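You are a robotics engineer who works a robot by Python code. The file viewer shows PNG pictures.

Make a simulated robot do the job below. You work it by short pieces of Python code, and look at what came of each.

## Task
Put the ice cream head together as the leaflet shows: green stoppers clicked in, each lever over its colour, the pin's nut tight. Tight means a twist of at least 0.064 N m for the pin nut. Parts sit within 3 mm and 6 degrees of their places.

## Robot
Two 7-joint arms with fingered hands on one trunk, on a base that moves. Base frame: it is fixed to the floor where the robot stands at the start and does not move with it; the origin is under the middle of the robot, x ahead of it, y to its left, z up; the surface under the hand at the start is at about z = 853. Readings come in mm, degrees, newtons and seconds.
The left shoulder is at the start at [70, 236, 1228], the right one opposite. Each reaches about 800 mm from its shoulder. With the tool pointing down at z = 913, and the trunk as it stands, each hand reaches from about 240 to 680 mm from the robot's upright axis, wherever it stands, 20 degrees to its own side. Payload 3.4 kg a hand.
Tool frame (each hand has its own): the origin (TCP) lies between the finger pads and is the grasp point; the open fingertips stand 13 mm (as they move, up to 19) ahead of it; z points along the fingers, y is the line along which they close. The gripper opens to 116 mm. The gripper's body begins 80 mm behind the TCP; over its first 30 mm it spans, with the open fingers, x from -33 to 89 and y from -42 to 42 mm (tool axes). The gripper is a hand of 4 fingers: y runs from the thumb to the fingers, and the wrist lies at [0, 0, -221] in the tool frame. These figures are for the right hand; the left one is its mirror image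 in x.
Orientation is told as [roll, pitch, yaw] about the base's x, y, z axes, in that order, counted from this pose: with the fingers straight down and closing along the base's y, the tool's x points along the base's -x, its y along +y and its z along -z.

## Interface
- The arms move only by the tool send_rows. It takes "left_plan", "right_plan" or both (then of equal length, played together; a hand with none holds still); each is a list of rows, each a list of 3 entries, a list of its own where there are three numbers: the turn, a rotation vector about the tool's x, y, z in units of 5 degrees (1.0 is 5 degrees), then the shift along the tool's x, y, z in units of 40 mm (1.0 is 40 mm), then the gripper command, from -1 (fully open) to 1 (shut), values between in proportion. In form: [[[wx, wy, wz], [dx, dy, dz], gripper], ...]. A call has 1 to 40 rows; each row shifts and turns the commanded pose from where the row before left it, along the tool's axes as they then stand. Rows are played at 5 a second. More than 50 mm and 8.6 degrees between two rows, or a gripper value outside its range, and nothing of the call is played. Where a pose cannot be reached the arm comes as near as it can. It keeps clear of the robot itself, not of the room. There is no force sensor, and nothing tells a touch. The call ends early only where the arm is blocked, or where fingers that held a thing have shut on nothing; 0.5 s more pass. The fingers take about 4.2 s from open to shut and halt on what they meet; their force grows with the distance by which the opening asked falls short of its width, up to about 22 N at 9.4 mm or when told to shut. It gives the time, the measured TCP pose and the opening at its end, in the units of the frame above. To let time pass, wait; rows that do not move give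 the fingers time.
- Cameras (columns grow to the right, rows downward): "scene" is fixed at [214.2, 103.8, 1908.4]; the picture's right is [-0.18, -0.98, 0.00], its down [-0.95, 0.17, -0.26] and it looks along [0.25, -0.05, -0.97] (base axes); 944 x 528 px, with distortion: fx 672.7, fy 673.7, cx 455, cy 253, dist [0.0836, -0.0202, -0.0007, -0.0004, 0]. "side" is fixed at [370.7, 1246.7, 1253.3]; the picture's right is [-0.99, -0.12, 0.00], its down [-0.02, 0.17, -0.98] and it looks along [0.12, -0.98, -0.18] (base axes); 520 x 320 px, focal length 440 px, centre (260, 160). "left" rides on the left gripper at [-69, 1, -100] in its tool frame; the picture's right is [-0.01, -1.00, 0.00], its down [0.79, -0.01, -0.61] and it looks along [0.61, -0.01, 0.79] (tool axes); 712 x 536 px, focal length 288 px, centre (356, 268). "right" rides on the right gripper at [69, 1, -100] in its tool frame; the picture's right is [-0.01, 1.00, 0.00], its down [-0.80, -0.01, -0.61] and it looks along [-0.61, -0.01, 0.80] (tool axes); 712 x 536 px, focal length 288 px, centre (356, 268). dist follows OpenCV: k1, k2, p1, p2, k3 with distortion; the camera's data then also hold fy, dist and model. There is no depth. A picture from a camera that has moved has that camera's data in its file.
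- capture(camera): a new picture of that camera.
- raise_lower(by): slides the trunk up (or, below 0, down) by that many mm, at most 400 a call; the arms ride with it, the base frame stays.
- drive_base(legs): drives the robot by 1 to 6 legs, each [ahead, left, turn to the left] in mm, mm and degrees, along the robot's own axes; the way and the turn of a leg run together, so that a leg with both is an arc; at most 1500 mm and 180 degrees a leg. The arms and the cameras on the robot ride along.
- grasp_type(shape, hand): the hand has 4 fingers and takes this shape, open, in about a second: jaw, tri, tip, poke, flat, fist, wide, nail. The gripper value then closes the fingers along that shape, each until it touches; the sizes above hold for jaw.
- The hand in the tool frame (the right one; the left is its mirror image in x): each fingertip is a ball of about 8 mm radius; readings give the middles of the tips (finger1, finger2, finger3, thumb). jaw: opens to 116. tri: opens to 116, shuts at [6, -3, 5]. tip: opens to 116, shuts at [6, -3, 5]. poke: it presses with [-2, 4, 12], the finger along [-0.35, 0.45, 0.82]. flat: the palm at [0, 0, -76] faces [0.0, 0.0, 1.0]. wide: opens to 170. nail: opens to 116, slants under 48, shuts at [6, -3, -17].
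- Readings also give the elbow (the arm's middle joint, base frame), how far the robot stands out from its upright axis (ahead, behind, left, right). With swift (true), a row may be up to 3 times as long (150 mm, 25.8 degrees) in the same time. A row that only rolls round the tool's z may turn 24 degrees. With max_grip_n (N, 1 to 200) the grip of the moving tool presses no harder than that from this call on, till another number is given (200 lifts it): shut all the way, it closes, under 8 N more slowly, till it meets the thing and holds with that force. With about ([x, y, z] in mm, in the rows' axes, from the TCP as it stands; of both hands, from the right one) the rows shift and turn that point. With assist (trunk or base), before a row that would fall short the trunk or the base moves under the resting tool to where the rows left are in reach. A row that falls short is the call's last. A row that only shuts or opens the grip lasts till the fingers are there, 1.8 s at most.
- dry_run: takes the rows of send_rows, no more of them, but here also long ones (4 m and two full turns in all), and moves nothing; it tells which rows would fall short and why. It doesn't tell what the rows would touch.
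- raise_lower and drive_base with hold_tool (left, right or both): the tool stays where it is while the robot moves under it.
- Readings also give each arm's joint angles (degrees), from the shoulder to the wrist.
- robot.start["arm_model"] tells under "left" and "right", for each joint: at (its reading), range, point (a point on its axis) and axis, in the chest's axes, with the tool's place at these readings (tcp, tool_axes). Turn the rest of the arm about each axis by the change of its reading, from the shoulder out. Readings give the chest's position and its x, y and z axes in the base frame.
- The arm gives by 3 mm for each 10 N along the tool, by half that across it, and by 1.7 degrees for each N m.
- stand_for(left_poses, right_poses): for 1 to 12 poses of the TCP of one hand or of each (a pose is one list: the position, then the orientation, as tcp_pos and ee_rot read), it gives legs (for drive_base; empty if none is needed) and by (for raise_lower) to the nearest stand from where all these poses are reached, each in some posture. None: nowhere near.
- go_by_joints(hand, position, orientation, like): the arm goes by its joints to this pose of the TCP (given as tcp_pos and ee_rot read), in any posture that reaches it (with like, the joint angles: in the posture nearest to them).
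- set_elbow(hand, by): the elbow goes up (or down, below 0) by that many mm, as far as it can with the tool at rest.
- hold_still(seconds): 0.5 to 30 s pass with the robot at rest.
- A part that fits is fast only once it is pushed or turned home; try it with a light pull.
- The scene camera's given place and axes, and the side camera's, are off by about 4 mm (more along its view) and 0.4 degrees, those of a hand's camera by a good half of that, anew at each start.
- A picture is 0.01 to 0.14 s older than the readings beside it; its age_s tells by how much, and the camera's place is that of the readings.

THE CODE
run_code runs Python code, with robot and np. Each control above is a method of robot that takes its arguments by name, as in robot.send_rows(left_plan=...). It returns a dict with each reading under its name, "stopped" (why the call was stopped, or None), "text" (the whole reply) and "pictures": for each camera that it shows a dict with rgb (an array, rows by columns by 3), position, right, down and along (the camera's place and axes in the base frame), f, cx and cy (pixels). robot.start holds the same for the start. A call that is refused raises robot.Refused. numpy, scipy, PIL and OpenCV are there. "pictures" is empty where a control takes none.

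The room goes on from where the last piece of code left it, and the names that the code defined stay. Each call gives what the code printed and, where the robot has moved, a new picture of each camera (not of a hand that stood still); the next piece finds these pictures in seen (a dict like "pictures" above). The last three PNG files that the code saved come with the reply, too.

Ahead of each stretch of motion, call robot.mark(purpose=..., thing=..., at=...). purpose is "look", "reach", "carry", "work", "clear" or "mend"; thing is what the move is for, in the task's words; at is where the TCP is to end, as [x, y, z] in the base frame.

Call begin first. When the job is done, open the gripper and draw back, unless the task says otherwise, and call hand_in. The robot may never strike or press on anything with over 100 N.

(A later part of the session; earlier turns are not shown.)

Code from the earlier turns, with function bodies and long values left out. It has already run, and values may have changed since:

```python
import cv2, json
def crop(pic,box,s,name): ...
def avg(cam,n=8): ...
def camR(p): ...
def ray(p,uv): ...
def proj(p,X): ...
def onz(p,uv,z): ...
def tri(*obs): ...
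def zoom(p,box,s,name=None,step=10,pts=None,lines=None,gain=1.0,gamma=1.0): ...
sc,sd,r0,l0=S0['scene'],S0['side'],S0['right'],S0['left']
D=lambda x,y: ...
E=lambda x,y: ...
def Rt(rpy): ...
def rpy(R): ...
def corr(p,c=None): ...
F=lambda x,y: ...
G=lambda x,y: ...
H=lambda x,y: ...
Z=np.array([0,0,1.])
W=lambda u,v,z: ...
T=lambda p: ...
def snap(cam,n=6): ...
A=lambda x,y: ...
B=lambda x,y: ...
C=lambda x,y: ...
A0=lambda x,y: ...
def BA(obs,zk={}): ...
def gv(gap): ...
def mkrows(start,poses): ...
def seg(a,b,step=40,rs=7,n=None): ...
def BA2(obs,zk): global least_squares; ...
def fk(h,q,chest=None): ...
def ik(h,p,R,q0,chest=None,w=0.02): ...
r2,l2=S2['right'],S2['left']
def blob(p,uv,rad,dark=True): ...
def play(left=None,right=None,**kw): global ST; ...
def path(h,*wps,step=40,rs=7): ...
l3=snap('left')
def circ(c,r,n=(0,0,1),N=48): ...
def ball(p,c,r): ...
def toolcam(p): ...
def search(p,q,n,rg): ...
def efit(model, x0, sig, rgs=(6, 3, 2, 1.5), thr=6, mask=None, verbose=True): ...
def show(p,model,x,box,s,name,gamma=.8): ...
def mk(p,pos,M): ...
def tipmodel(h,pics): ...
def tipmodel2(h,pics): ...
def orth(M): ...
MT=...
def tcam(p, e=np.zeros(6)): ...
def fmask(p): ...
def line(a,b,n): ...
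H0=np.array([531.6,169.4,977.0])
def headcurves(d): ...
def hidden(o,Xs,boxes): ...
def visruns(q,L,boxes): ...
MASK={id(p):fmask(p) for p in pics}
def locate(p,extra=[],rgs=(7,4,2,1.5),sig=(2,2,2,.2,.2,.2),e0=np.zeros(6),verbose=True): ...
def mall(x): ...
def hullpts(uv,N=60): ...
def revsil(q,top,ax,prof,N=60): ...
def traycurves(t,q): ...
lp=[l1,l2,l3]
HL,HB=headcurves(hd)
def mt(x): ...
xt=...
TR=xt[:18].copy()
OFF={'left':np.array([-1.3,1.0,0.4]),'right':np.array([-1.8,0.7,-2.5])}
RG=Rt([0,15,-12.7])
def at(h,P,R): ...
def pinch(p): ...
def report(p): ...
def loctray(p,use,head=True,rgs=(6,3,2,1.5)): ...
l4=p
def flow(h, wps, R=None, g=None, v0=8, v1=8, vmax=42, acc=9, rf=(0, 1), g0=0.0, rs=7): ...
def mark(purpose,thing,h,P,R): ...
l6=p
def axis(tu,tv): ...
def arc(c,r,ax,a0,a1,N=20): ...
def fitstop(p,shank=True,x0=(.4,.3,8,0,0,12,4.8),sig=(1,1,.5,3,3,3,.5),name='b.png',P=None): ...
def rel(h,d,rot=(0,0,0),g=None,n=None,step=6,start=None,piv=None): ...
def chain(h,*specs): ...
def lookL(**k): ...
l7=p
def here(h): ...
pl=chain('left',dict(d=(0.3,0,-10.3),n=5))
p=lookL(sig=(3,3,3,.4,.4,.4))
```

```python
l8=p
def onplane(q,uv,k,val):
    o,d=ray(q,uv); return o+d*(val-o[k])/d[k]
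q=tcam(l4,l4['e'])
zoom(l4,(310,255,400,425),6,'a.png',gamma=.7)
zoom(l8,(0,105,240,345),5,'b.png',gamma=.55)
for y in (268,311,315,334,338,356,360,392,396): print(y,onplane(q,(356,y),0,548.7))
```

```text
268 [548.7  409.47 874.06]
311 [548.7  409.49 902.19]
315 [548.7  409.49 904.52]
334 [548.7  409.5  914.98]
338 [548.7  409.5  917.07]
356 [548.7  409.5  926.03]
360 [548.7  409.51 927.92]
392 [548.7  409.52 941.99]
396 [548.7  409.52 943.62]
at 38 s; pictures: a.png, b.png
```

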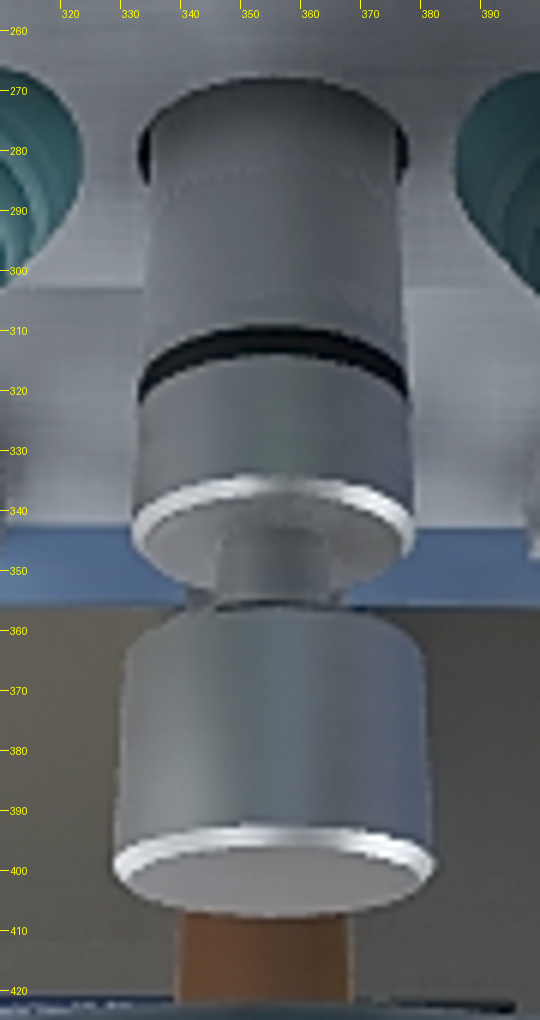

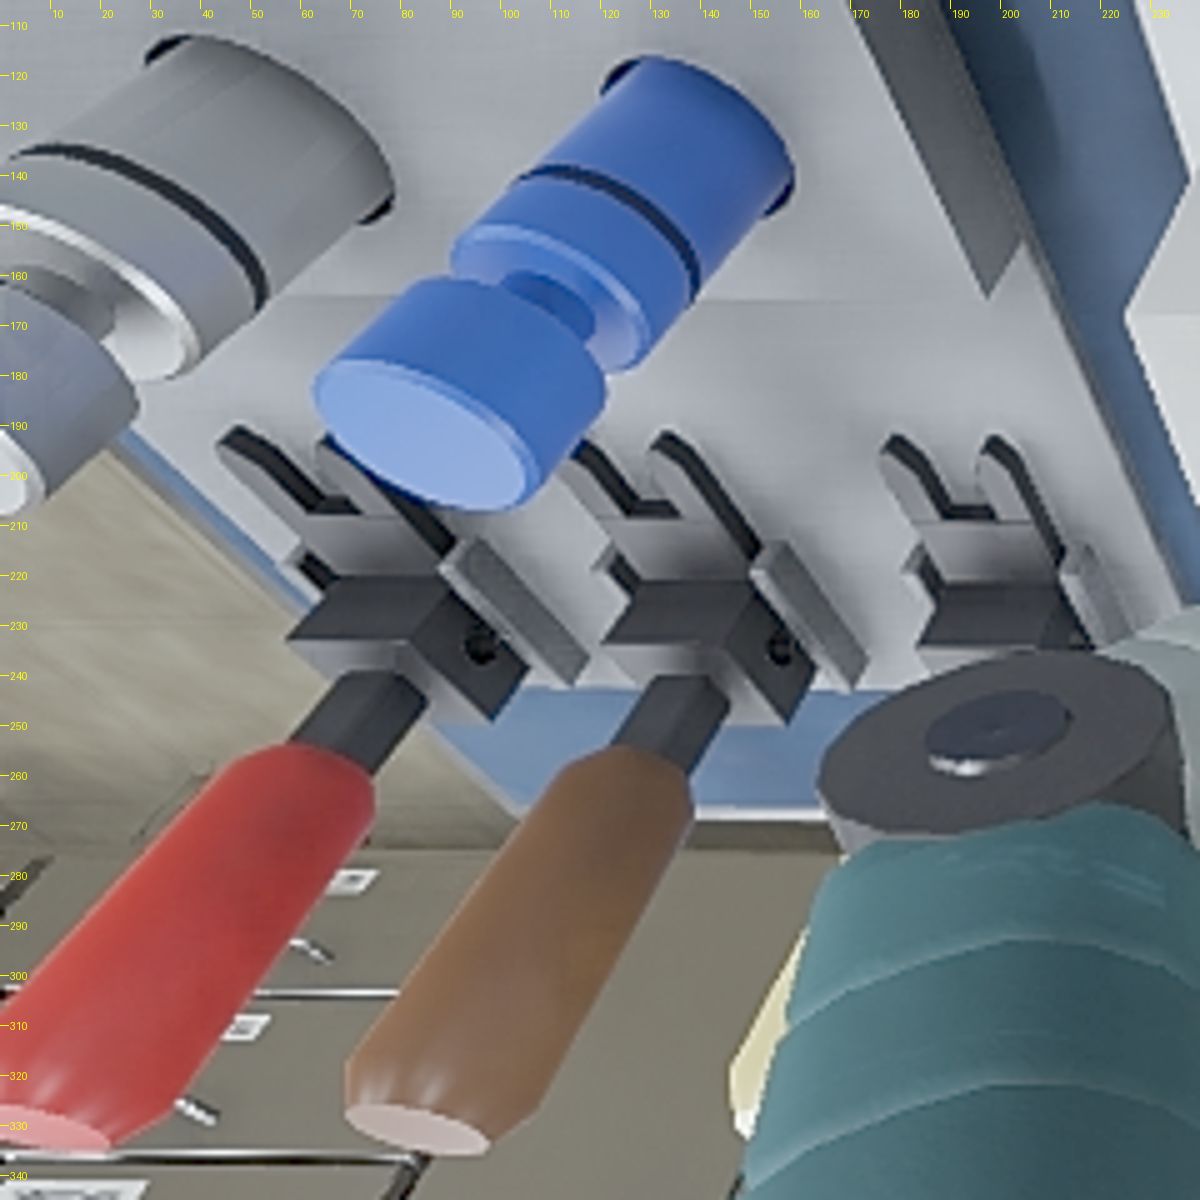

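```python
qt=mk(l4,*MT['left'])
print([onplane(qt,uv,0,-18.44) for uv in [(297,212),(268,231),(185,268),(415,213),(443,232),(520,275)]])
mark('clear','green stopper','left',(564,196.5,988),RG)
play(left=chain('left',dict(d=(0,0,-1.8),n=1),dict(d=(0,0,0),g=gv(32),n=1)))
RQ=Rt([0,25,-12.7])
mark('reach','blue piston','left',(536.8,349.9,935.5),RQ)
OFF['left']=np.array([-1.5,2.0,0.3])
play(left=flow('left',[(563.5,197.3,1045),(537,349.7,1040),(537,349.7,970),(536.8,349.7,935.6)],R=RQ,rf=(.1,.7),v1=6))
def loctray(p,use,head=True,rgs=(7,4,2,1.5),holes=True):
    runs=visruns(tcam(p),HL,HB) if head else []; MASK[id(p)]=fmask(p)
    def m(e):
        q=tcam(p,e); tc=traycurves(TR,q)
        return [(p,proj(q,HL[i][r])) for i,r in runs]+[(p,tc[i]) for i in use]+[(p,proj(q,circ([601.7,409.7+dv,875.2],5.9,N=24))) for dv in (0,60) if holes]
    p['e']=efit(m,[-1.3,1.7,-.3,0,0.1,0],(1,1,1,.15,.15,.15),rgs=rgs,mask=MASK,thr=3); p['m']=m; report(p)
def fitpis(p,r,x0=(0,0,7.6,0,0,89),sig=(1.5,1.5,1,2,2,3),bottom=False,name='b.png',P=None,low=60,rgs=(4,2,1.5,1.2),ring=True,body=True):
    q=tcam(p,p['e']); P=pinch(p) if P is None else np.array(P,float)
    def m(x):
        ax=axis(x[3],x[4]); top=P+[x[0],x[1],0]+ax*x[2]
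        out=[(p,proj(q,arc(top,r-1,ax,100,260,24)))]
        if ring: out+=[(p,proj(q,arc(top-ax*h,r,ax,-65,65,20))) for h in (38.9,41.9)]
        d=q['position']-top; d-=ax*(d@ax); L=np.linalg.norm(d); d/=L; s=np.cross(ax,d)
        for sg in(-1,1):
            o=top+d*r*r/L+sg*s*r*np.sqrt(1-(r/L)**2)
            if body: out.append((p,proj(q,line(o-ax*29,o-ax*low,24))))
            out.append((p,proj(q,line(o-ax*1.5,o-ax*16.5,8))))
        if bottom: out.append((p,proj(q,arc(top-ax*x[5],r,ax,-70,70,24))))
        return out
    x=efit(m,x0,sig,rgs=rgs,thr=3,mask={id(p):cv2.erode(fmask(p).astype(np.uint8),np.ones((5,5),np.uint8))>0}); ax=axis(x[3],x[4]); top=P+[x[0],x[1],0]+ax*x[2]
    print('top',top,'at68',top-ax*68,'end',top-ax*x[5])
    c=proj(q,top-ax*35).astype(int); show(p,m,x,(c[0]-75,c[1]-95,c[0]+75,c[1]+95),5,name); return x
p=snap('left'); loctray(p,[5,6,7]); show(p,p['m'],p['e'],(0,0,712,400),2,'a.png'); fitpis(p,10.1); l9=p
```

```text
[array([-18.44,  23.28,   4.45]), array([-18.44,  31.17, -10.75]), array([-18.44,  50.35, -32.81]), array([-18.44, -23.94,   4.5 ]), array([-18.44, -31.58, -10.4 ]), array([-18.44, -48.22, -34.95])]
left cmd [548.38 195.4  997.41] read [547.74 195.4  998.3 ] [-0.1, 14.8, -12.5] gap 31.5 tips [[-18.9, 23.9, 4.3], [19.2, 22.5, 4.3], [19.0, -23.0, 3.7], [-17.6, -24.5, 4.9]] q [94.5, 18.3, -98.8, 80.9, -71.6, 90.4, -29.0]
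stopped: None t 40.0
>> left joints allow a turn about the tool's z of: [140.0, -220.0]
left cmd [523.62 347.7  947.44] read [523.65 348.24 947.1 ] [0.2, 24.8, -12.5] gap 31.6 tips [[-18.9, 23.9, 4.3], [19.2, 22.5, 4.3], [19.6, -24.3, 3.6], [-17.6, -24.5, 4.9]] q [88.9, 39.8, -102.5, 87.0, -72.4, 94.2, -44.4]
stopped: None t 43.1
>> left joints allow a turn about the tool's z of: [130.0, -230.0]
n 138 / 257 med 0.21 x [-0.8   1.12 -0.26  0.11  0.2   0.04] sd [0.17 0.08 0.06 0.03 0.07 0.08]
pinch [537.53 349.47 934.7 ] rpy [ 0.33 25.    0.3 ] true-cmd pinch [-0.77  1.77 -0.6 ]
n 127 / 128 med 0.19 x [ 0.41  0.    9.68  0.48  0.02 89.  ] sd [0.44 0.05 0.27 0.6  0.12 3.  ]
top [538.03 349.48 944.38] at68 [537.46 349.45 876.38] end [537.28 349.45 855.38]
at 43 s; pictures: scene, left, side, a.png, b.png
```

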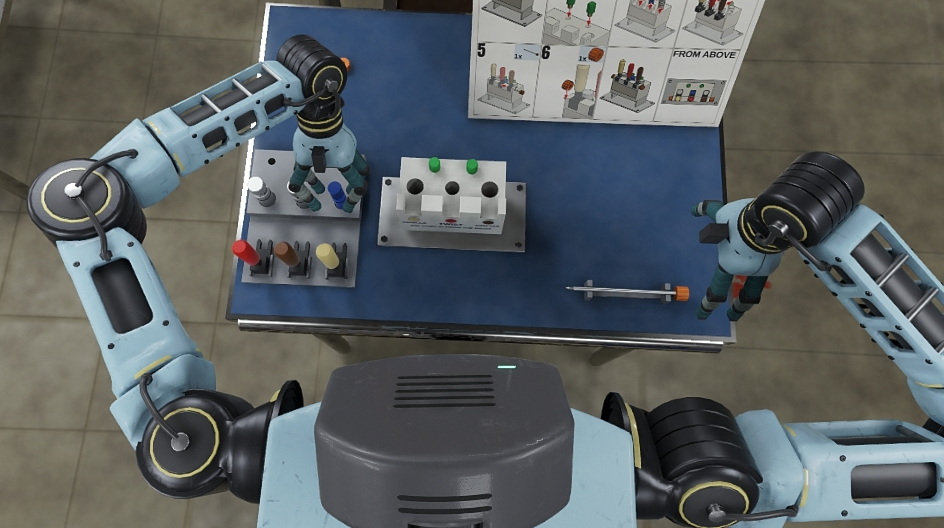

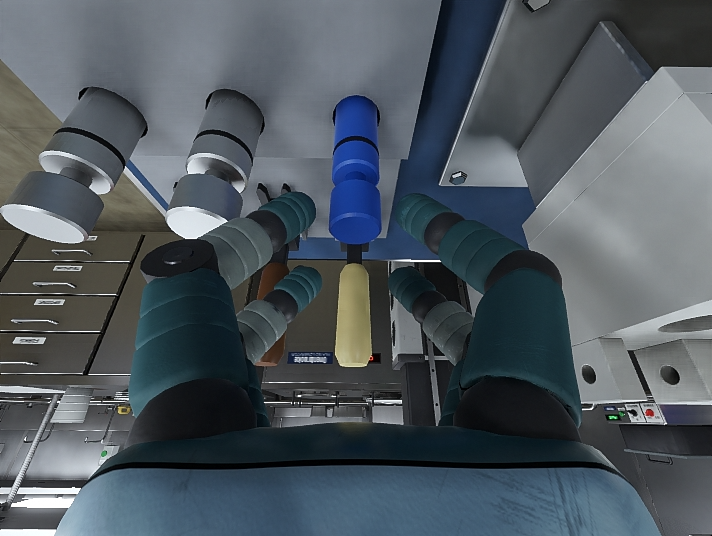

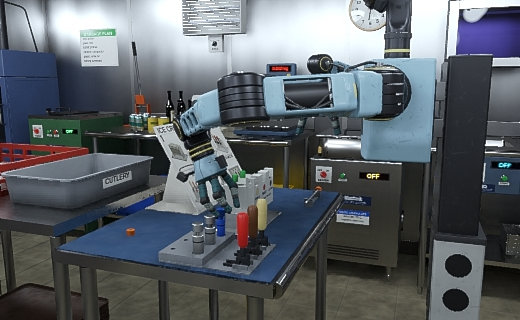

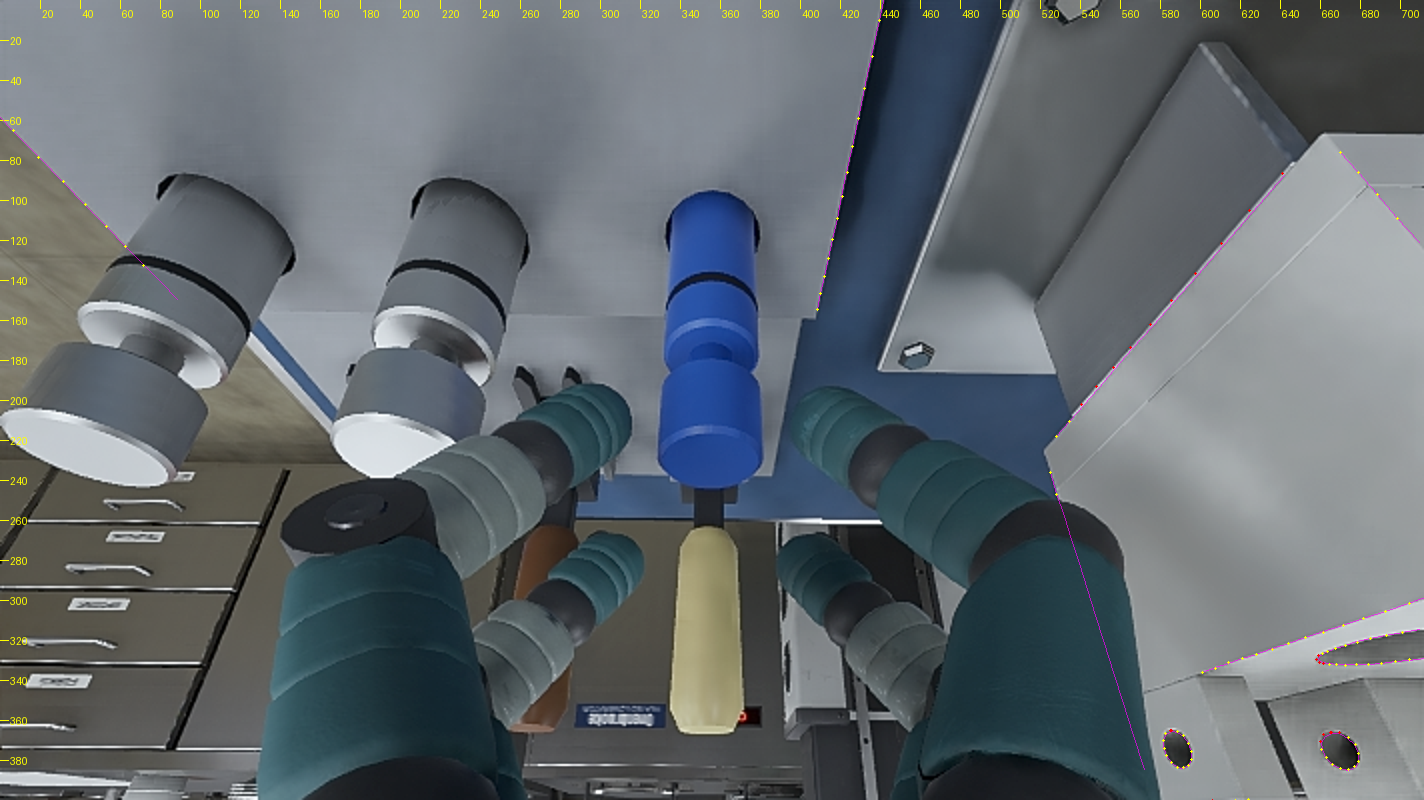

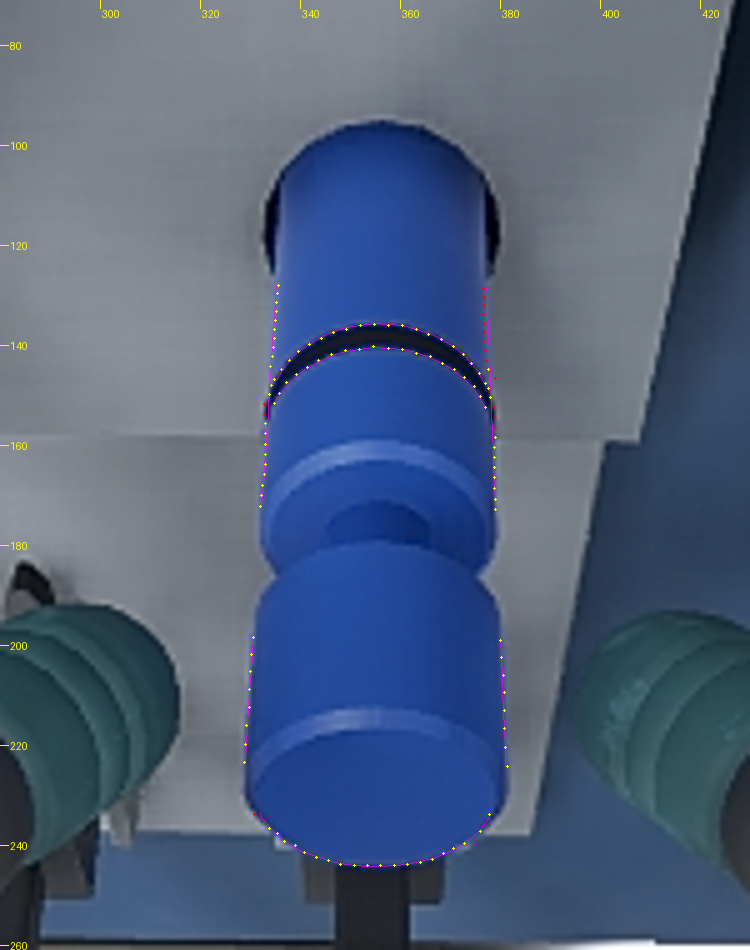

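```python
def piscurves(q,top,ax,r,hs,low=60,body=True,ring=True):
    d=q['position']-top; d=d-ax*(d@ax); L=np.linalg.norm(d); d/=L; s=np.cross(ax,d); a=np.degrees(np.arctan2(d[1],d[0]))
    out=[proj(q,arc(top,r-hs[2],ax,a+115,a+245,24))]
    if ring: out+=[proj(q,arc(top-ax*h,r,ax,a-60,a+60,20)) for h in hs[:2]]
    for sg in(-1,1):
        o=top+d*r*r/L+sg*s*r*np.sqrt(1-(r/L)**2)
        if body: out.append(proj(q,line(o-ax*29,o-ax*low,24)))
        out.append(proj(q,line(o-ax*1.5,o-ax*16.5,8)))
    return out
PS={}
for nm,v,r,ps in(('B',349.7,10,[l2,l6,l8,l9]),('W',409.7,11.9,[l2,l3,l4,l8,l9]),('W2',469.7,11.9,[l2,l7,l9])):
    for k,pp in enumerate(lp): pp['e']=xt[18+6*k:24+6*k]
    qs=[tcam(pp,pp['e']) for pp in ps]
    m=lambda x:[(pp,c) for pp,q in zip(ps,qs) for c in piscurves(q,x[:3],Z,x[3],x[4:7])]
    PS[nm]=efit(m,[536.8,v,943.4,r,38.9,41.9,.8],[1,1,1,.5,1,1,.5],rgs=(3,2,1.2),mask=MASK,thr=3)
def fitpis(p,k,x0=(0,0,8,0,0,89),sig=(1.5,1.5,.5,2,2,3),bottom=False,name='b.png',P=None,low=60,rgs=(3,2,1.5,1.2),**kw):
    q=tcam(p,p['e']); P=pinch(p) if P is None else np.array(P,float); r=PS[k][3]
    def m(x):
        ax=axis(x[3],x[4]); top=P+[x[0],x[1],0]+ax*x[2]; out=piscurves(q,top,ax,r,PS[k][4:7],low,**kw)
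        if bottom: out.append(proj(q,arc(top-ax*x[5],r,ax,-70,70,24)))
        return [(p,c) for c in out]
    x=efit(m,x0,sig,rgs=rgs,thr=3,mask={id(p):cv2.erode(fmask(p).astype(np.uint8),np.ones((5,5),np.uint8))>0}); ax=axis(x[3],x[4]); top=P+[x[0],x[1],0]+ax*x[2]
    print('top',top,'end',top-ax*x[5])
    c=proj(q,top-ax*35).astype(int); show(p,m,x,(c[0]-75,c[1]-95,c[0]+75,c[1]+95),5,name); return x
fitpis(l9,'B',x0=(-.7,0,8.7,0,0,89))
play(left=chain('left',dict(d=(-.7,-.1,.6),g=gv(26),n=1),dict(d=(0,0,0),g=1.0,n=2)))
p=snap('left'); loctray(p,[5,6,7]); xg=fitpis(p,'B',name='a.png')
mark('carry','blue piston','left',(531.6,169.4,997),RQ)
OFF['left']=np.array([-0.9,1.0,0]); c=here('left')
play(left=flow('left',[(c[0],c[1],1030),(534,325,1095),(531.6,169.4,1095),(531.6,169.4,1067)],v0=6))
p=lookL(); fitpis(p,'B',x0=xg,bottom=True,low=82);
```

```text
n 486 / 512 med 0.28 x [536.66 349.47 943.28  10.23  39.26  42.22   0.72] sd [0.04 0.03 0.17 0.03 0.19 0.19 0.19]
n 570 / 640 med 0.27 x [536.86 409.48 943.32  12.21  39.03  41.9    0.43] sd [0.05 0.03 0.08 0.03 0.11 0.11 0.13]
n 376 / 384 med 0.17 x [536.27 469.58 943.37  12.36  39.22  42.1    0.83] sd [0.05 0.04 0.08 0.02 0.1  0.11 0.15]
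n 127 / 128 med 0.15 x [-0.52  0.    8.78  0.81  0.1  89.  ] sd [0.4  0.05 0.24 0.55 0.12 3.  ]
top [537.14 349.49 943.48] end [535.88 349.34 854.49]
left cmd [522.92 347.6  948.04] read [524.32 347.98 947.2 ] [0.3, 24.8, -12.6] gap 12.9 tips [[-19.2, 15.1, 3.8], [19.3, 6.6, 4.0], [19.2, -4.6, 4.2], [-17.9, -16.2, 3.5]] q [89.0, 40.0, -102.5, 87.5, -72.4, 94.2, -44.2]
stopped: None t 46.1
>> left joints allow a turn about the tool's z of: [130.0, -230.0]
n 141 / 258 med 0.2 x [-2.25  1.67 -0.27  0.05  0.22  0.05] sd [0.17 0.07 0.06 0.03 0.07 0.09]
pinch [536.76 349.73 934.78] rpy [ 0.35 25.02  0.17] true-cmd pinch [-0.84  2.13 -1.12]
n 108 / 128 med 0.13 x [-0.1  -0.14  8.5  -0.71  1.46 89.  ] sd [0.58 0.11 0.33 0.78 0.2  3.  ]
top [536.56 349.81 943.28] end [537.66 347.54 854.31]
left cmd [ 517.82  168.4  1079.14] read [ 518.97  168.41 1080.2 ] [0.1, 25.1, -12.5] gap 11.6 tips [[-19.2, 15.1, 3.8], [18.7, 5.7, 4.8], [19.2, -5.1, 5.2], [-17.0, -16.8, 3.5]] q [102.4, 11.6, -97.9, 73.0, -55.0, 100.9, -28.1]
stopped: None t 49.4
>> left joints allow a turn about the tool's z of: [150.0, -220.0]
n 301 / 343 med 0.2 x [-1.97  1.15 -0.03  0.09  0.21 -0.05] sd [0.22 0.18 0.08 0.09 0.13 0.07]
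pinch [ 531.62  169.63 1067.94] rpy [ 0.2  25.31  0.19] true-cmd pinch [-0.88  1.23  0.94]
n 126 / 152 med 0.17 x [ 0.27 -1.34  8.37 -0.13 -0.83 90.42] sd [0.51 0.08 0.3  0.67 0.12 1.08]
top [ 531.87  168.17 1076.31] end [532.08 169.49 985.91]
at 49 s; pictures: scene, left, side, a.png, b.png
```

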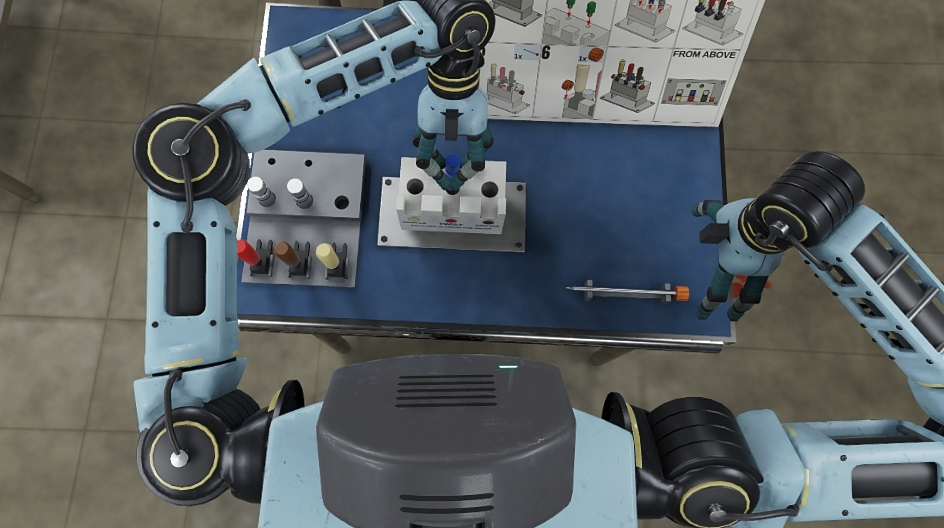

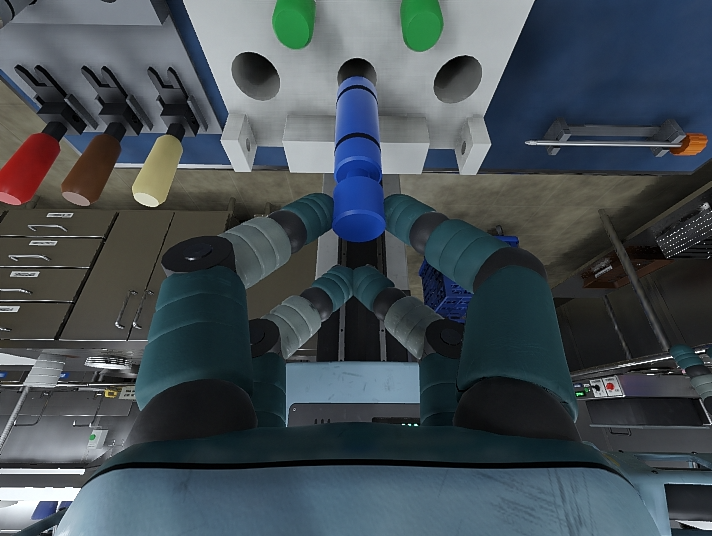

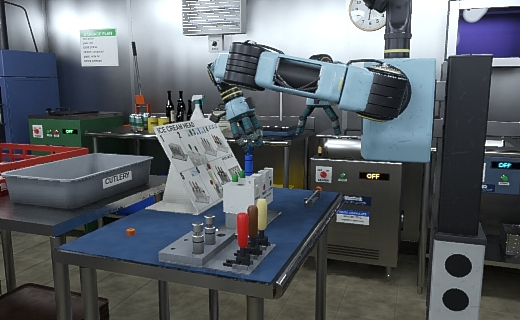

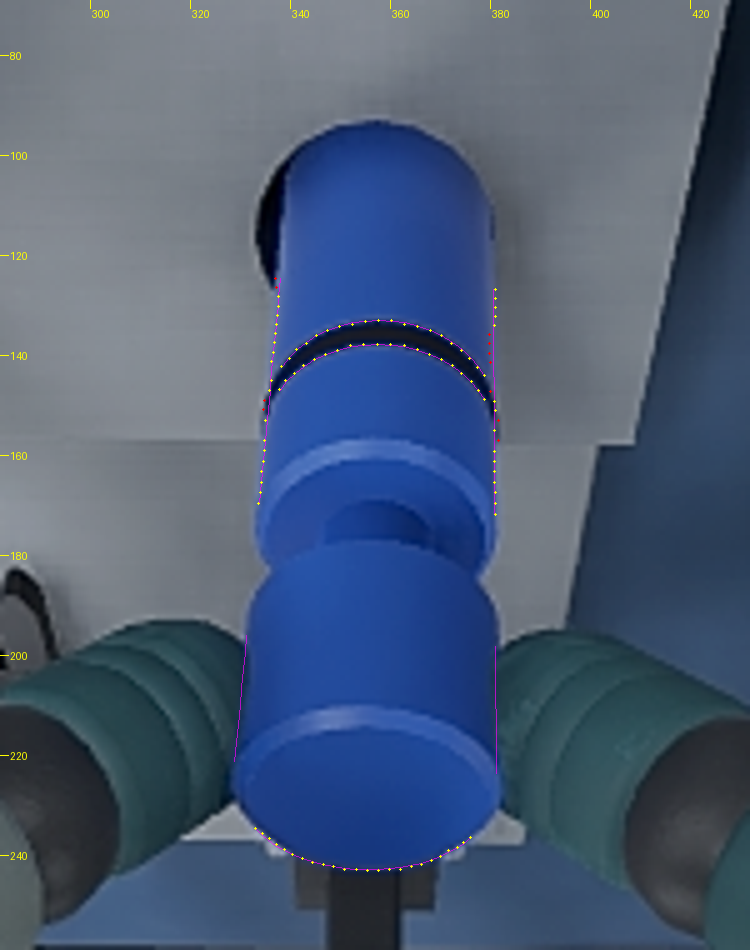

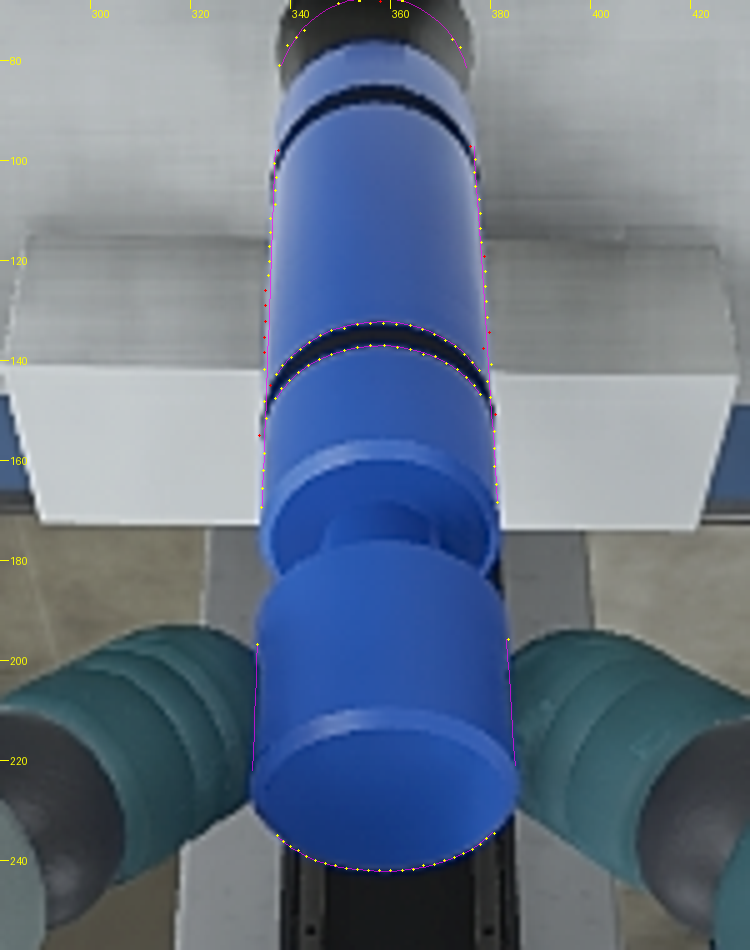

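```python
l10=p
s_=snap('side'); sdm=dict(sd); 
# side camera pose from the start picture: head edges and the pistons in the tray
runs=visruns(tcam(sd),HL,HB)
def sides(q,top,ax,r,h0,h1,n=20):
    d=q['position']-top; d=d-ax*(d@ax); L=np.linalg.norm(d); d/=L; s=np.cross(ax,d)
    return [proj(q,line(top+d*r*r/L+sg*s*r-ax*h0,top+d*r*r/L+sg*s*r-ax*h1,n)) for sg in(-1,1)]
def m(e):
    q=tcam(sd,e); return [(sd,proj(q,HL[i][r])) for i,r in runs]+[(sd,c) for c in sides(q,PS['B'][:3],Z,10.2,29,62,40)]
sd['e']=efit(m,np.zeros(6),[2,2,2,.1,.1,.1],rgs=(2,1.5,1.2),thr=3)
qs_=tcam(sd,sd['e']); q=tcam(p,p['e']); P=pinch(p)
def m(x):
    ax=axis(x[3],x[4]); top=P+[x[0],x[1],0]+ax*x[2]
    return [(p,c) for c in piscurves(q,top,ax,10.23,PS['B'][4:7],72)]+[(s_,c+[x[5],0]) for c in sides(qs_,top,ax,x[6],29,78,40)]+[(p,proj(q,arc(top-ax*(x[7]+h),10.23,ax,-60,60,20))) for h in(-1.5,1.5)]
x=efit(m,[.2,-1.3,8.4,0,-.8,0,10.2,74],[1,1,.5,2,2,.1,.5,2],rgs=(2,1.5,1.2),thr=3,mask=MASK); ax=axis(x[3],x[4]); print(P+[x[0],x[1],0]+ax*(x[2]-85))
show(s_,m,x,(225,135,275,190),14,'a.png'); show(p,m,x,(310,55,410,255),5,'b.png')
```

```text
n 264 / 280 med 0.2 x [ 0.21 -0.77  0.19  0.03 -0.03 -0.  ] sd [1.47 1.58 1.42 0.07 0.09 0.06]
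n 230 / 248 med 0.12 x [ 0.56 -1.35  8.55  0.18 -0.9  -0.05 11.04 74.61] sd [0.4  0.09 0.24 0.51 0.12 0.07 0.19 0.52]
[531.94 169.48 991.5 ]
at 49 s; pictures: a.png, b.png
```

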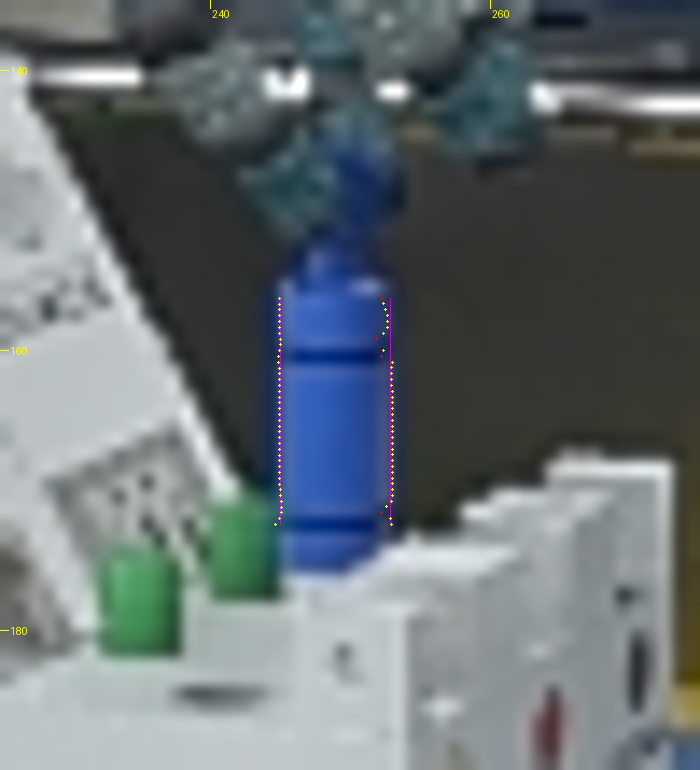

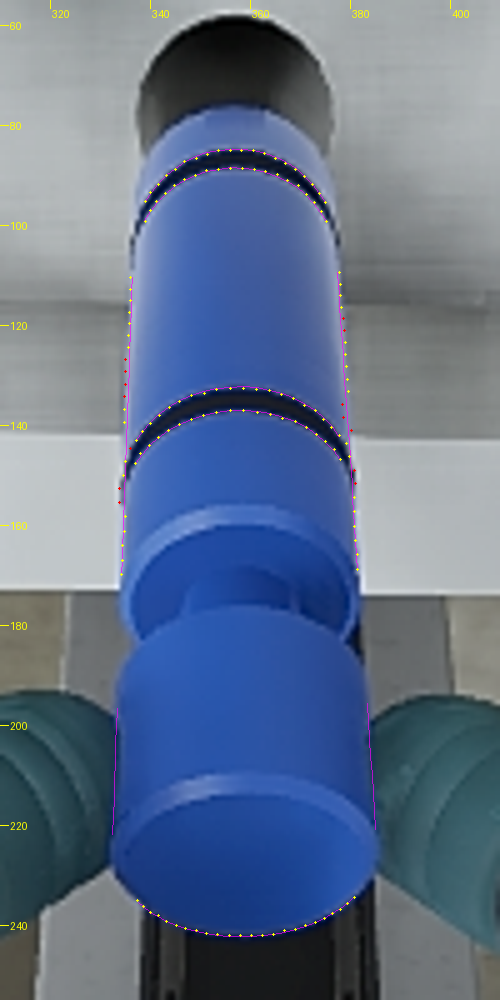

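```python
play(left=chain('left',dict(d=(-.35,1.1,-7),rot=(-.9,0,0),n=2),dict(d=(0,0,-20),n=5)))
p=lookL(); fitpis(p,'B',x0=(.4,-1.3,8.5,0,0,85),low=62);
```

```text
left cmd [ 517.47  169.69 1052.14] read [ 518.34  169.4  1052.4 ] [-0.9, 25.1, -13.0] gap 11.5 tips [[-19.2, 15.1, 3.8], [18.7, 5.7, 4.8], [19.2, -5.1, 5.2], [-17.0, -16.8, 3.5]] q [99.8, 12.9, -98.9, 75.1, -56.8, 97.6, -28.9]
stopped: None t 51.1
>> left joints allow a turn about the tool's z of: [150.0, -220.0]
n 279 / 362 med 0.23 x [-2.01  1.7   0.2  -0.09  0.23 -0.02] sd [0.14 0.13 0.06 0.08 0.11 0.07]
pinch [ 530.94  170.92 1040.37] rpy [-1.   25.33 -0.36] true-cmd pinch [-1.21  1.42  0.37]
n 114 / 128 med 0.19 x [ 0.76 -1.24  8.63  0.64  0.6  85.  ] sd [0.58 0.1  0.34 0.77 0.17 3.  ]
top [ 531.8   169.78 1049.  ] end [530.85 168.89 964.01]
at 51 s; pictures: scene, left, side, b.png
```

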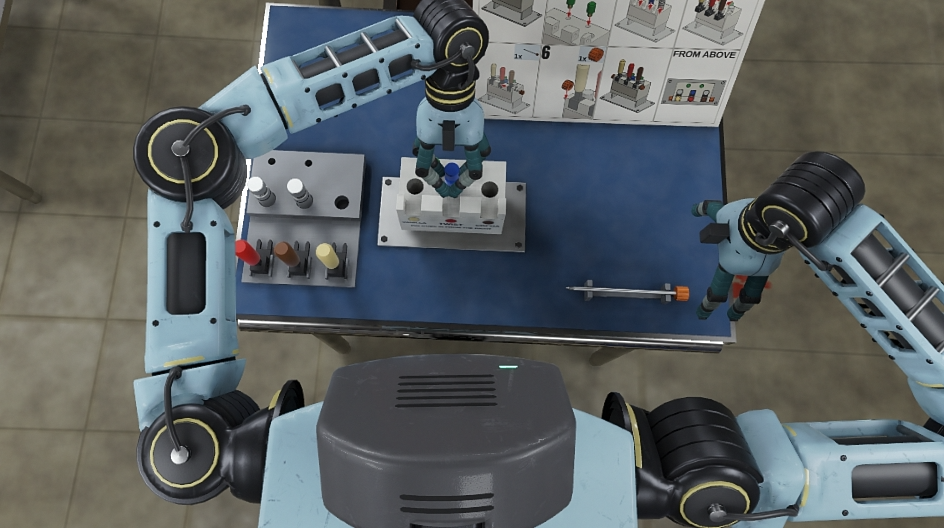

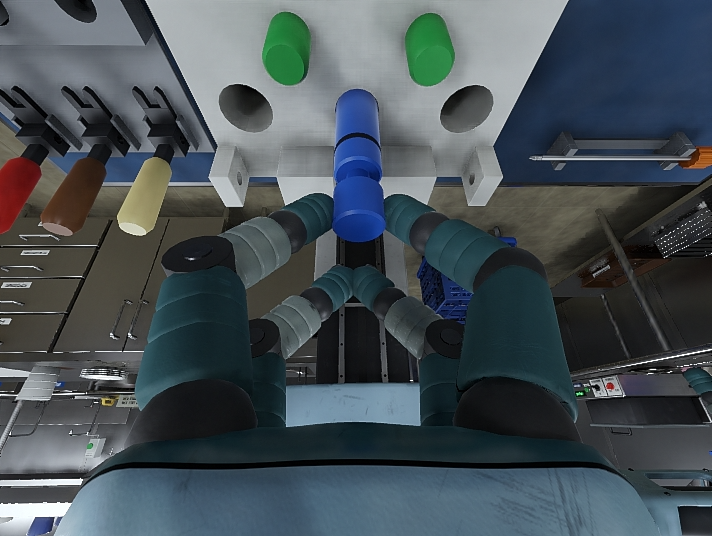

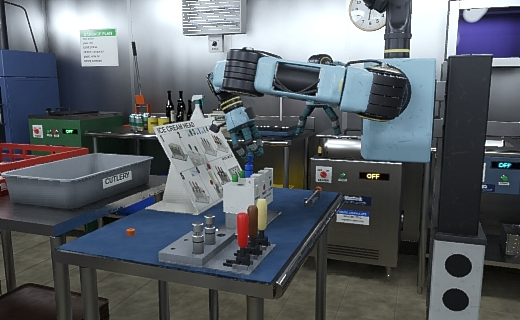

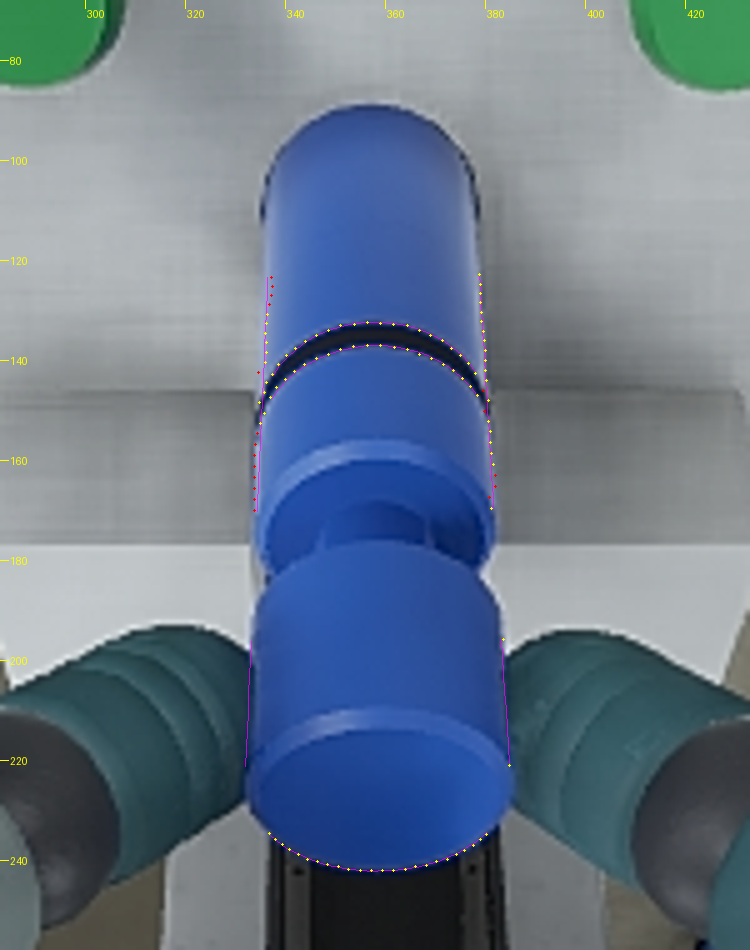

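```python
mark('work','blue piston','left',(531.6,169.4,993),RQ)
play(left=chain('left',dict(d=(0,-.2,-39),n=5),dict(d=(0,0,-8),n=3)))
p=lookL(sig=(3,3,3,.4,.4,.4)); fitpis(p,'B',x0=(.4,-1.3,8.5,0,0,85),sig=(.5,1,2,.3,.3,1),ring=False,body=False);
```

```text
left cmd [ 517.47  169.49 1005.14] read [ 518.34  168.48 1005.6 ] [-1.0, 25.0, -13.0] gap 11.6 tips [[-19.2, 15.1, 3.8], [18.7, 5.7, 4.8], [19.2, -5.1, 5.2], [-17.0, -16.8, 3.5]] q [95.3, 12.5, -101.2, 74.9, -60.2, 93.4, -30.1]
stopped: None t 53.3
>> left joints allow a turn about the tool's z of: [140.0, -220.0]
n 251 / 417 med 0.34 x [-2.23  1.44  0.54  0.2   0.1  -0.08] sd [0.04 0.08 0.05 0.06 0.06 0.04]
pinch [530.77 169.78 993.97] rpy [-0.78 25.1  -0.28] true-cmd pinch [-1.38  0.48  0.97]
n 25 / 40 med 0.1 x [ 0.37 -1.25  8.92  0.01 -0.   85.  ] sd [0.48 0.13 0.31 0.3  0.3  1.  ]
top [ 531.14  168.53 1002.89] end [531.12 168.54 917.89]
at 53 s; pictures: scene, left, side, b.png
```

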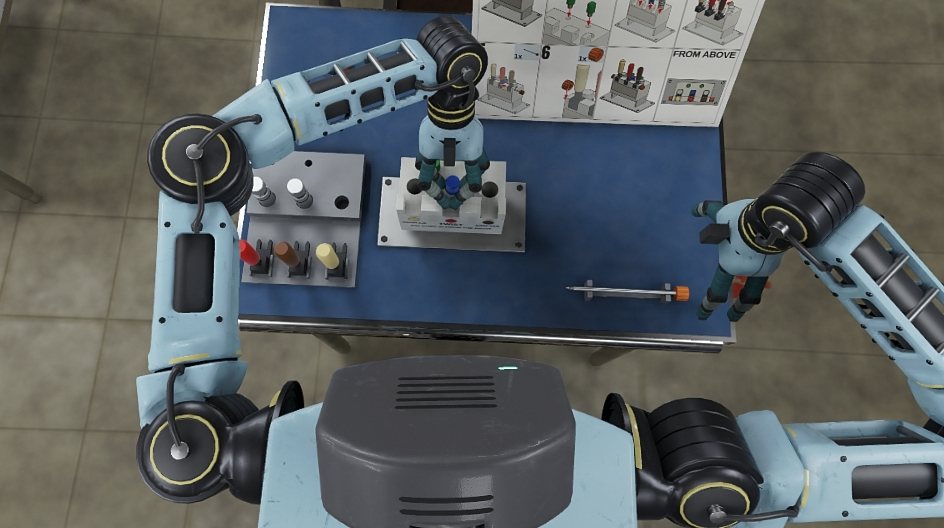

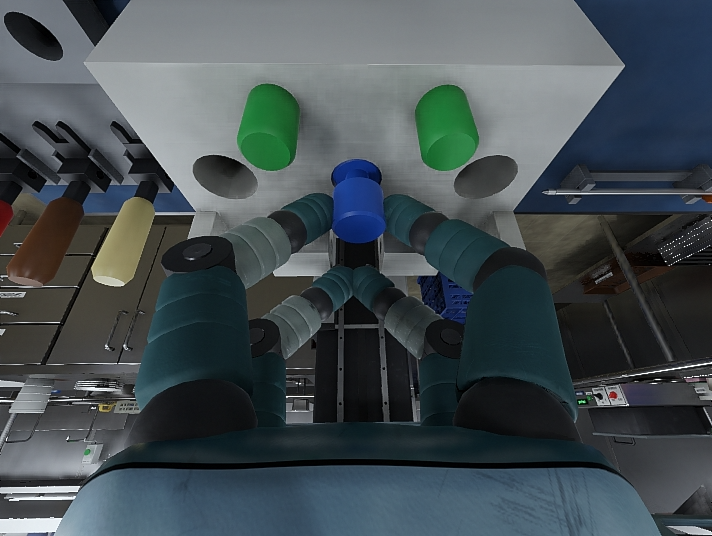

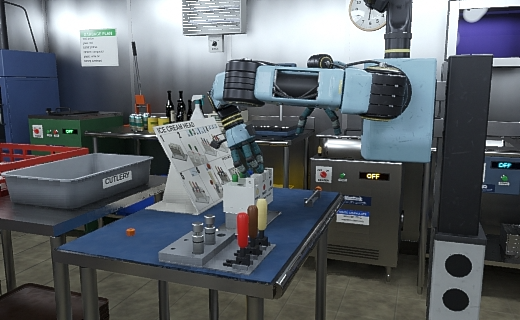

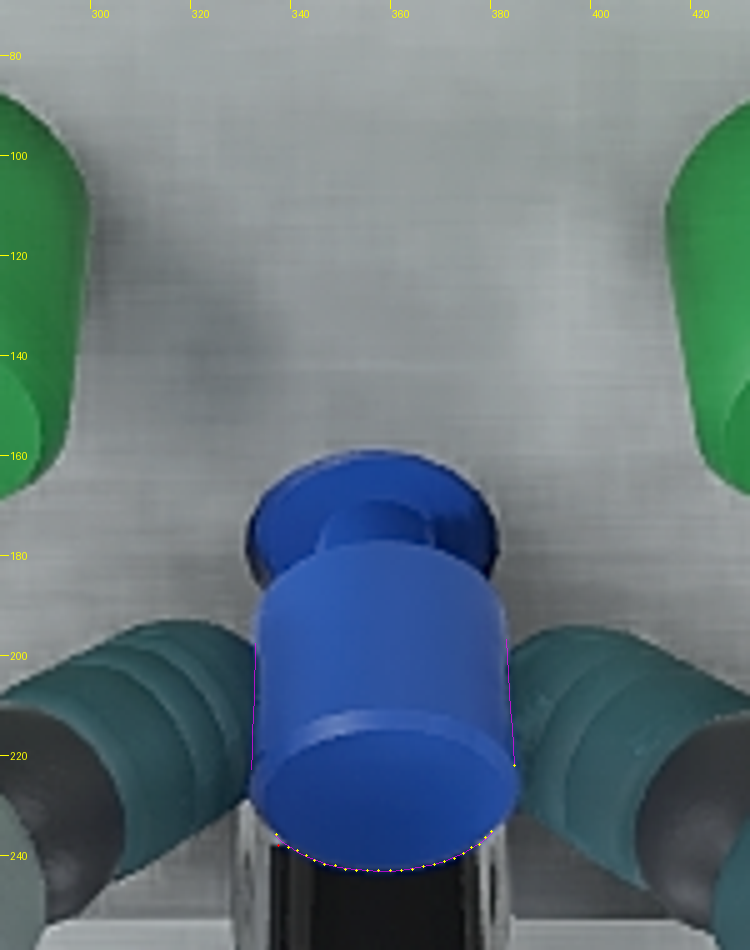

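```python
play(left=chain('left',dict(d=(0.3,.5,-2.2),n=2)))
p=lookL(sig=(3,3,3,.4,.4,.4)); fitpis(p,'B',x0=(0,0,26,0,0,85),sig=(.2,1,2,.3,.3,1),ring=False,body=False,P=H0);
```

```text
left cmd [ 517.77  169.99 1002.94] read [ 517.46  169.2  1006.6 ] [-0.9, 25.0, -13.0] gap 11.9 tips [[-19.1, 13.6, 4.2], [18.9, 5.9, 4.6], [18.6, -4.8, 4.0], [-18.1, -16.0, 3.4]] q [95.3, 12.6, -101.2, 75.1, -60.3, 93.3, -30.1]
stopped: None t 53.8
>> left joints allow a turn about the tool's z of: [140.0, -220.0]
n 259 / 416 med 0.34 x [-1.69  1.62 -0.92 -0.16  0.05  0.07] sd [0.04 0.07 0.05 0.06 0.06 0.04]
pinch [530.44 170.65 993.53] rpy [-1.08 25.05 -0.3 ] true-cmd pinch [-2.01  0.85  2.73]
n 24 / 40 med 0.08 x [ 0.    0.48 26.14 -0.01  0.02 85.  ] sd [0.2  0.16 0.15 0.3  0.3  1.  ]
top [ 531.6   169.89 1003.14] end [531.61 169.86 918.14]
at 54 s; pictures: scene, side, b.png
```

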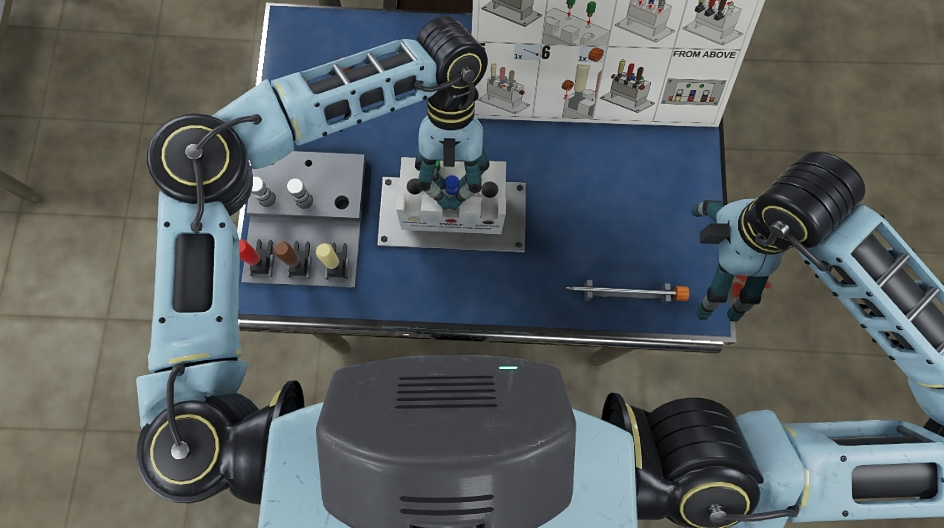

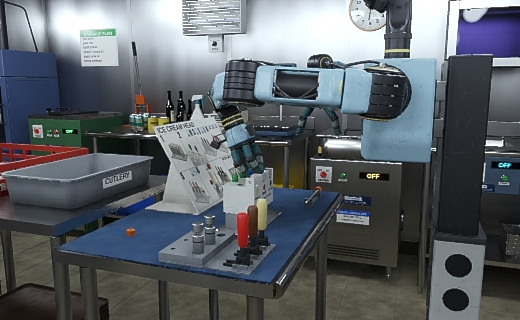

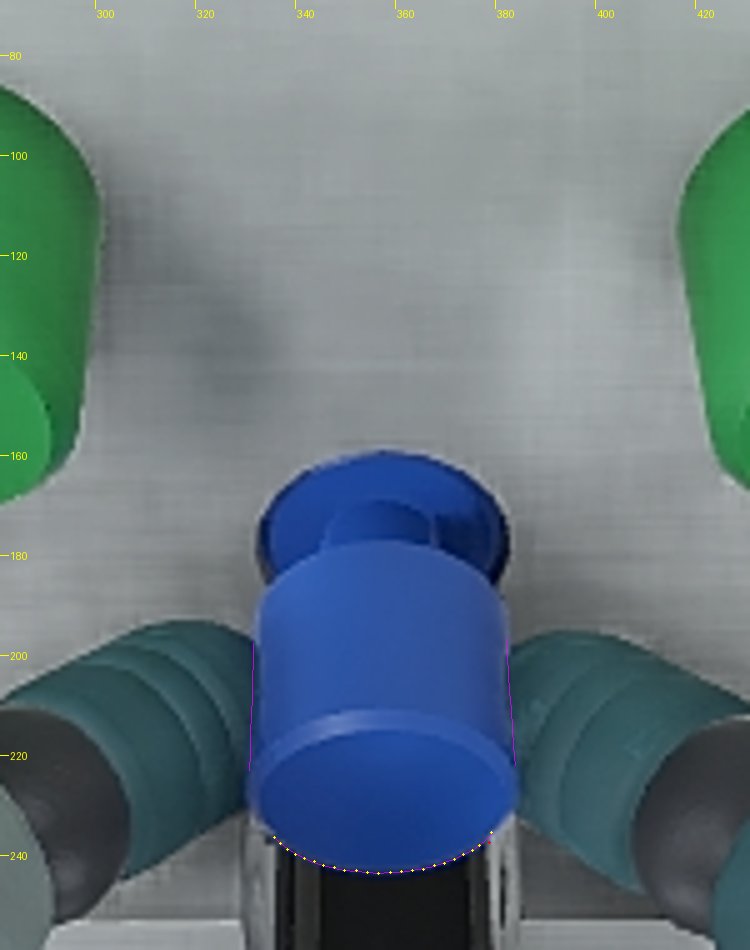

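```python
mark('clear','blue piston','left',(531,170,995),RQ)
play(left=chain('left',dict(d=(0,-.3,2.6),n=1),dict(d=(0,0,0),g=gv(26),n=1)))
mark('reach','steel piston','left',(536.8,409.6,936),RQ)
OFF['left']=np.array([-1.0,2.0,-0.6]); c=here('left')
play(left=flow('left',[(c[0],c[1],1050),(537,409.5,1045),(537,409.5,975),(536.6,409.5,936)],R=RQ,g=gv(35),rf=(.1,.7),v1=6))
p=snap('left'); loctray(p,[6,7],holes=False); fitpis(p,'W'); l11=p
```

```text
left cmd [ 517.77  169.69 1005.54] read [ 516.66  169.12 1008.1 ] [-1.0, 25.3, -12.9] gap 28.7 tips [[-19.2, 21.2, 5.3], [18.5, 25.4, 4.0], [19.2, -25.4, 4.2], [-17.8, -21.0, 5.3]] q [95.3, 12.5, -101.1, 74.7, -60.0, 93.7, -30.2]
stopped: None t 55.4
>> left joints allow a turn about the tool's z of: [140.0, -220.0]
left cmd [522.92 407.5  948.74] read [522.54 408.68 947.9 ] [-0.1, 24.9, -12.8] gap 34.3 tips [[-18.4, 24.4, 5.0], [18.6, 26.5, 5.7], [18.7, -26.9, 5.6], [-17.6, -24.8, 5.4]] q [93.2, 47.5, -108.0, 88.1, -71.6, 94.0, -52.2]
stopped: None t 59.0
>> left joints allow a turn about the tool's z of: [120.0, -230.0]
n 43 / 59 med 0.14 x [-1.88  0.95 -0.8  -0.16  0.22  0.02] sd [0.47 0.22 0.11 0.08 0.12 0.11]
pinch [535.32 409.56 934.93] rpy [-0.28 25.11 -0.15] true-cmd pinch [-2.28  2.06 -1.67]
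n 113 / 128 med 0.24 x [ 2.11 -0.75  7.03  4.15  0.6  89.  ] sd [0.38 0.06 0.22 0.57 0.13 3.  ]
top [537.94 408.88 941.94] end [531.5  407.95 853.18]
at 59 s; pictures: scene, left, side, b.png
```

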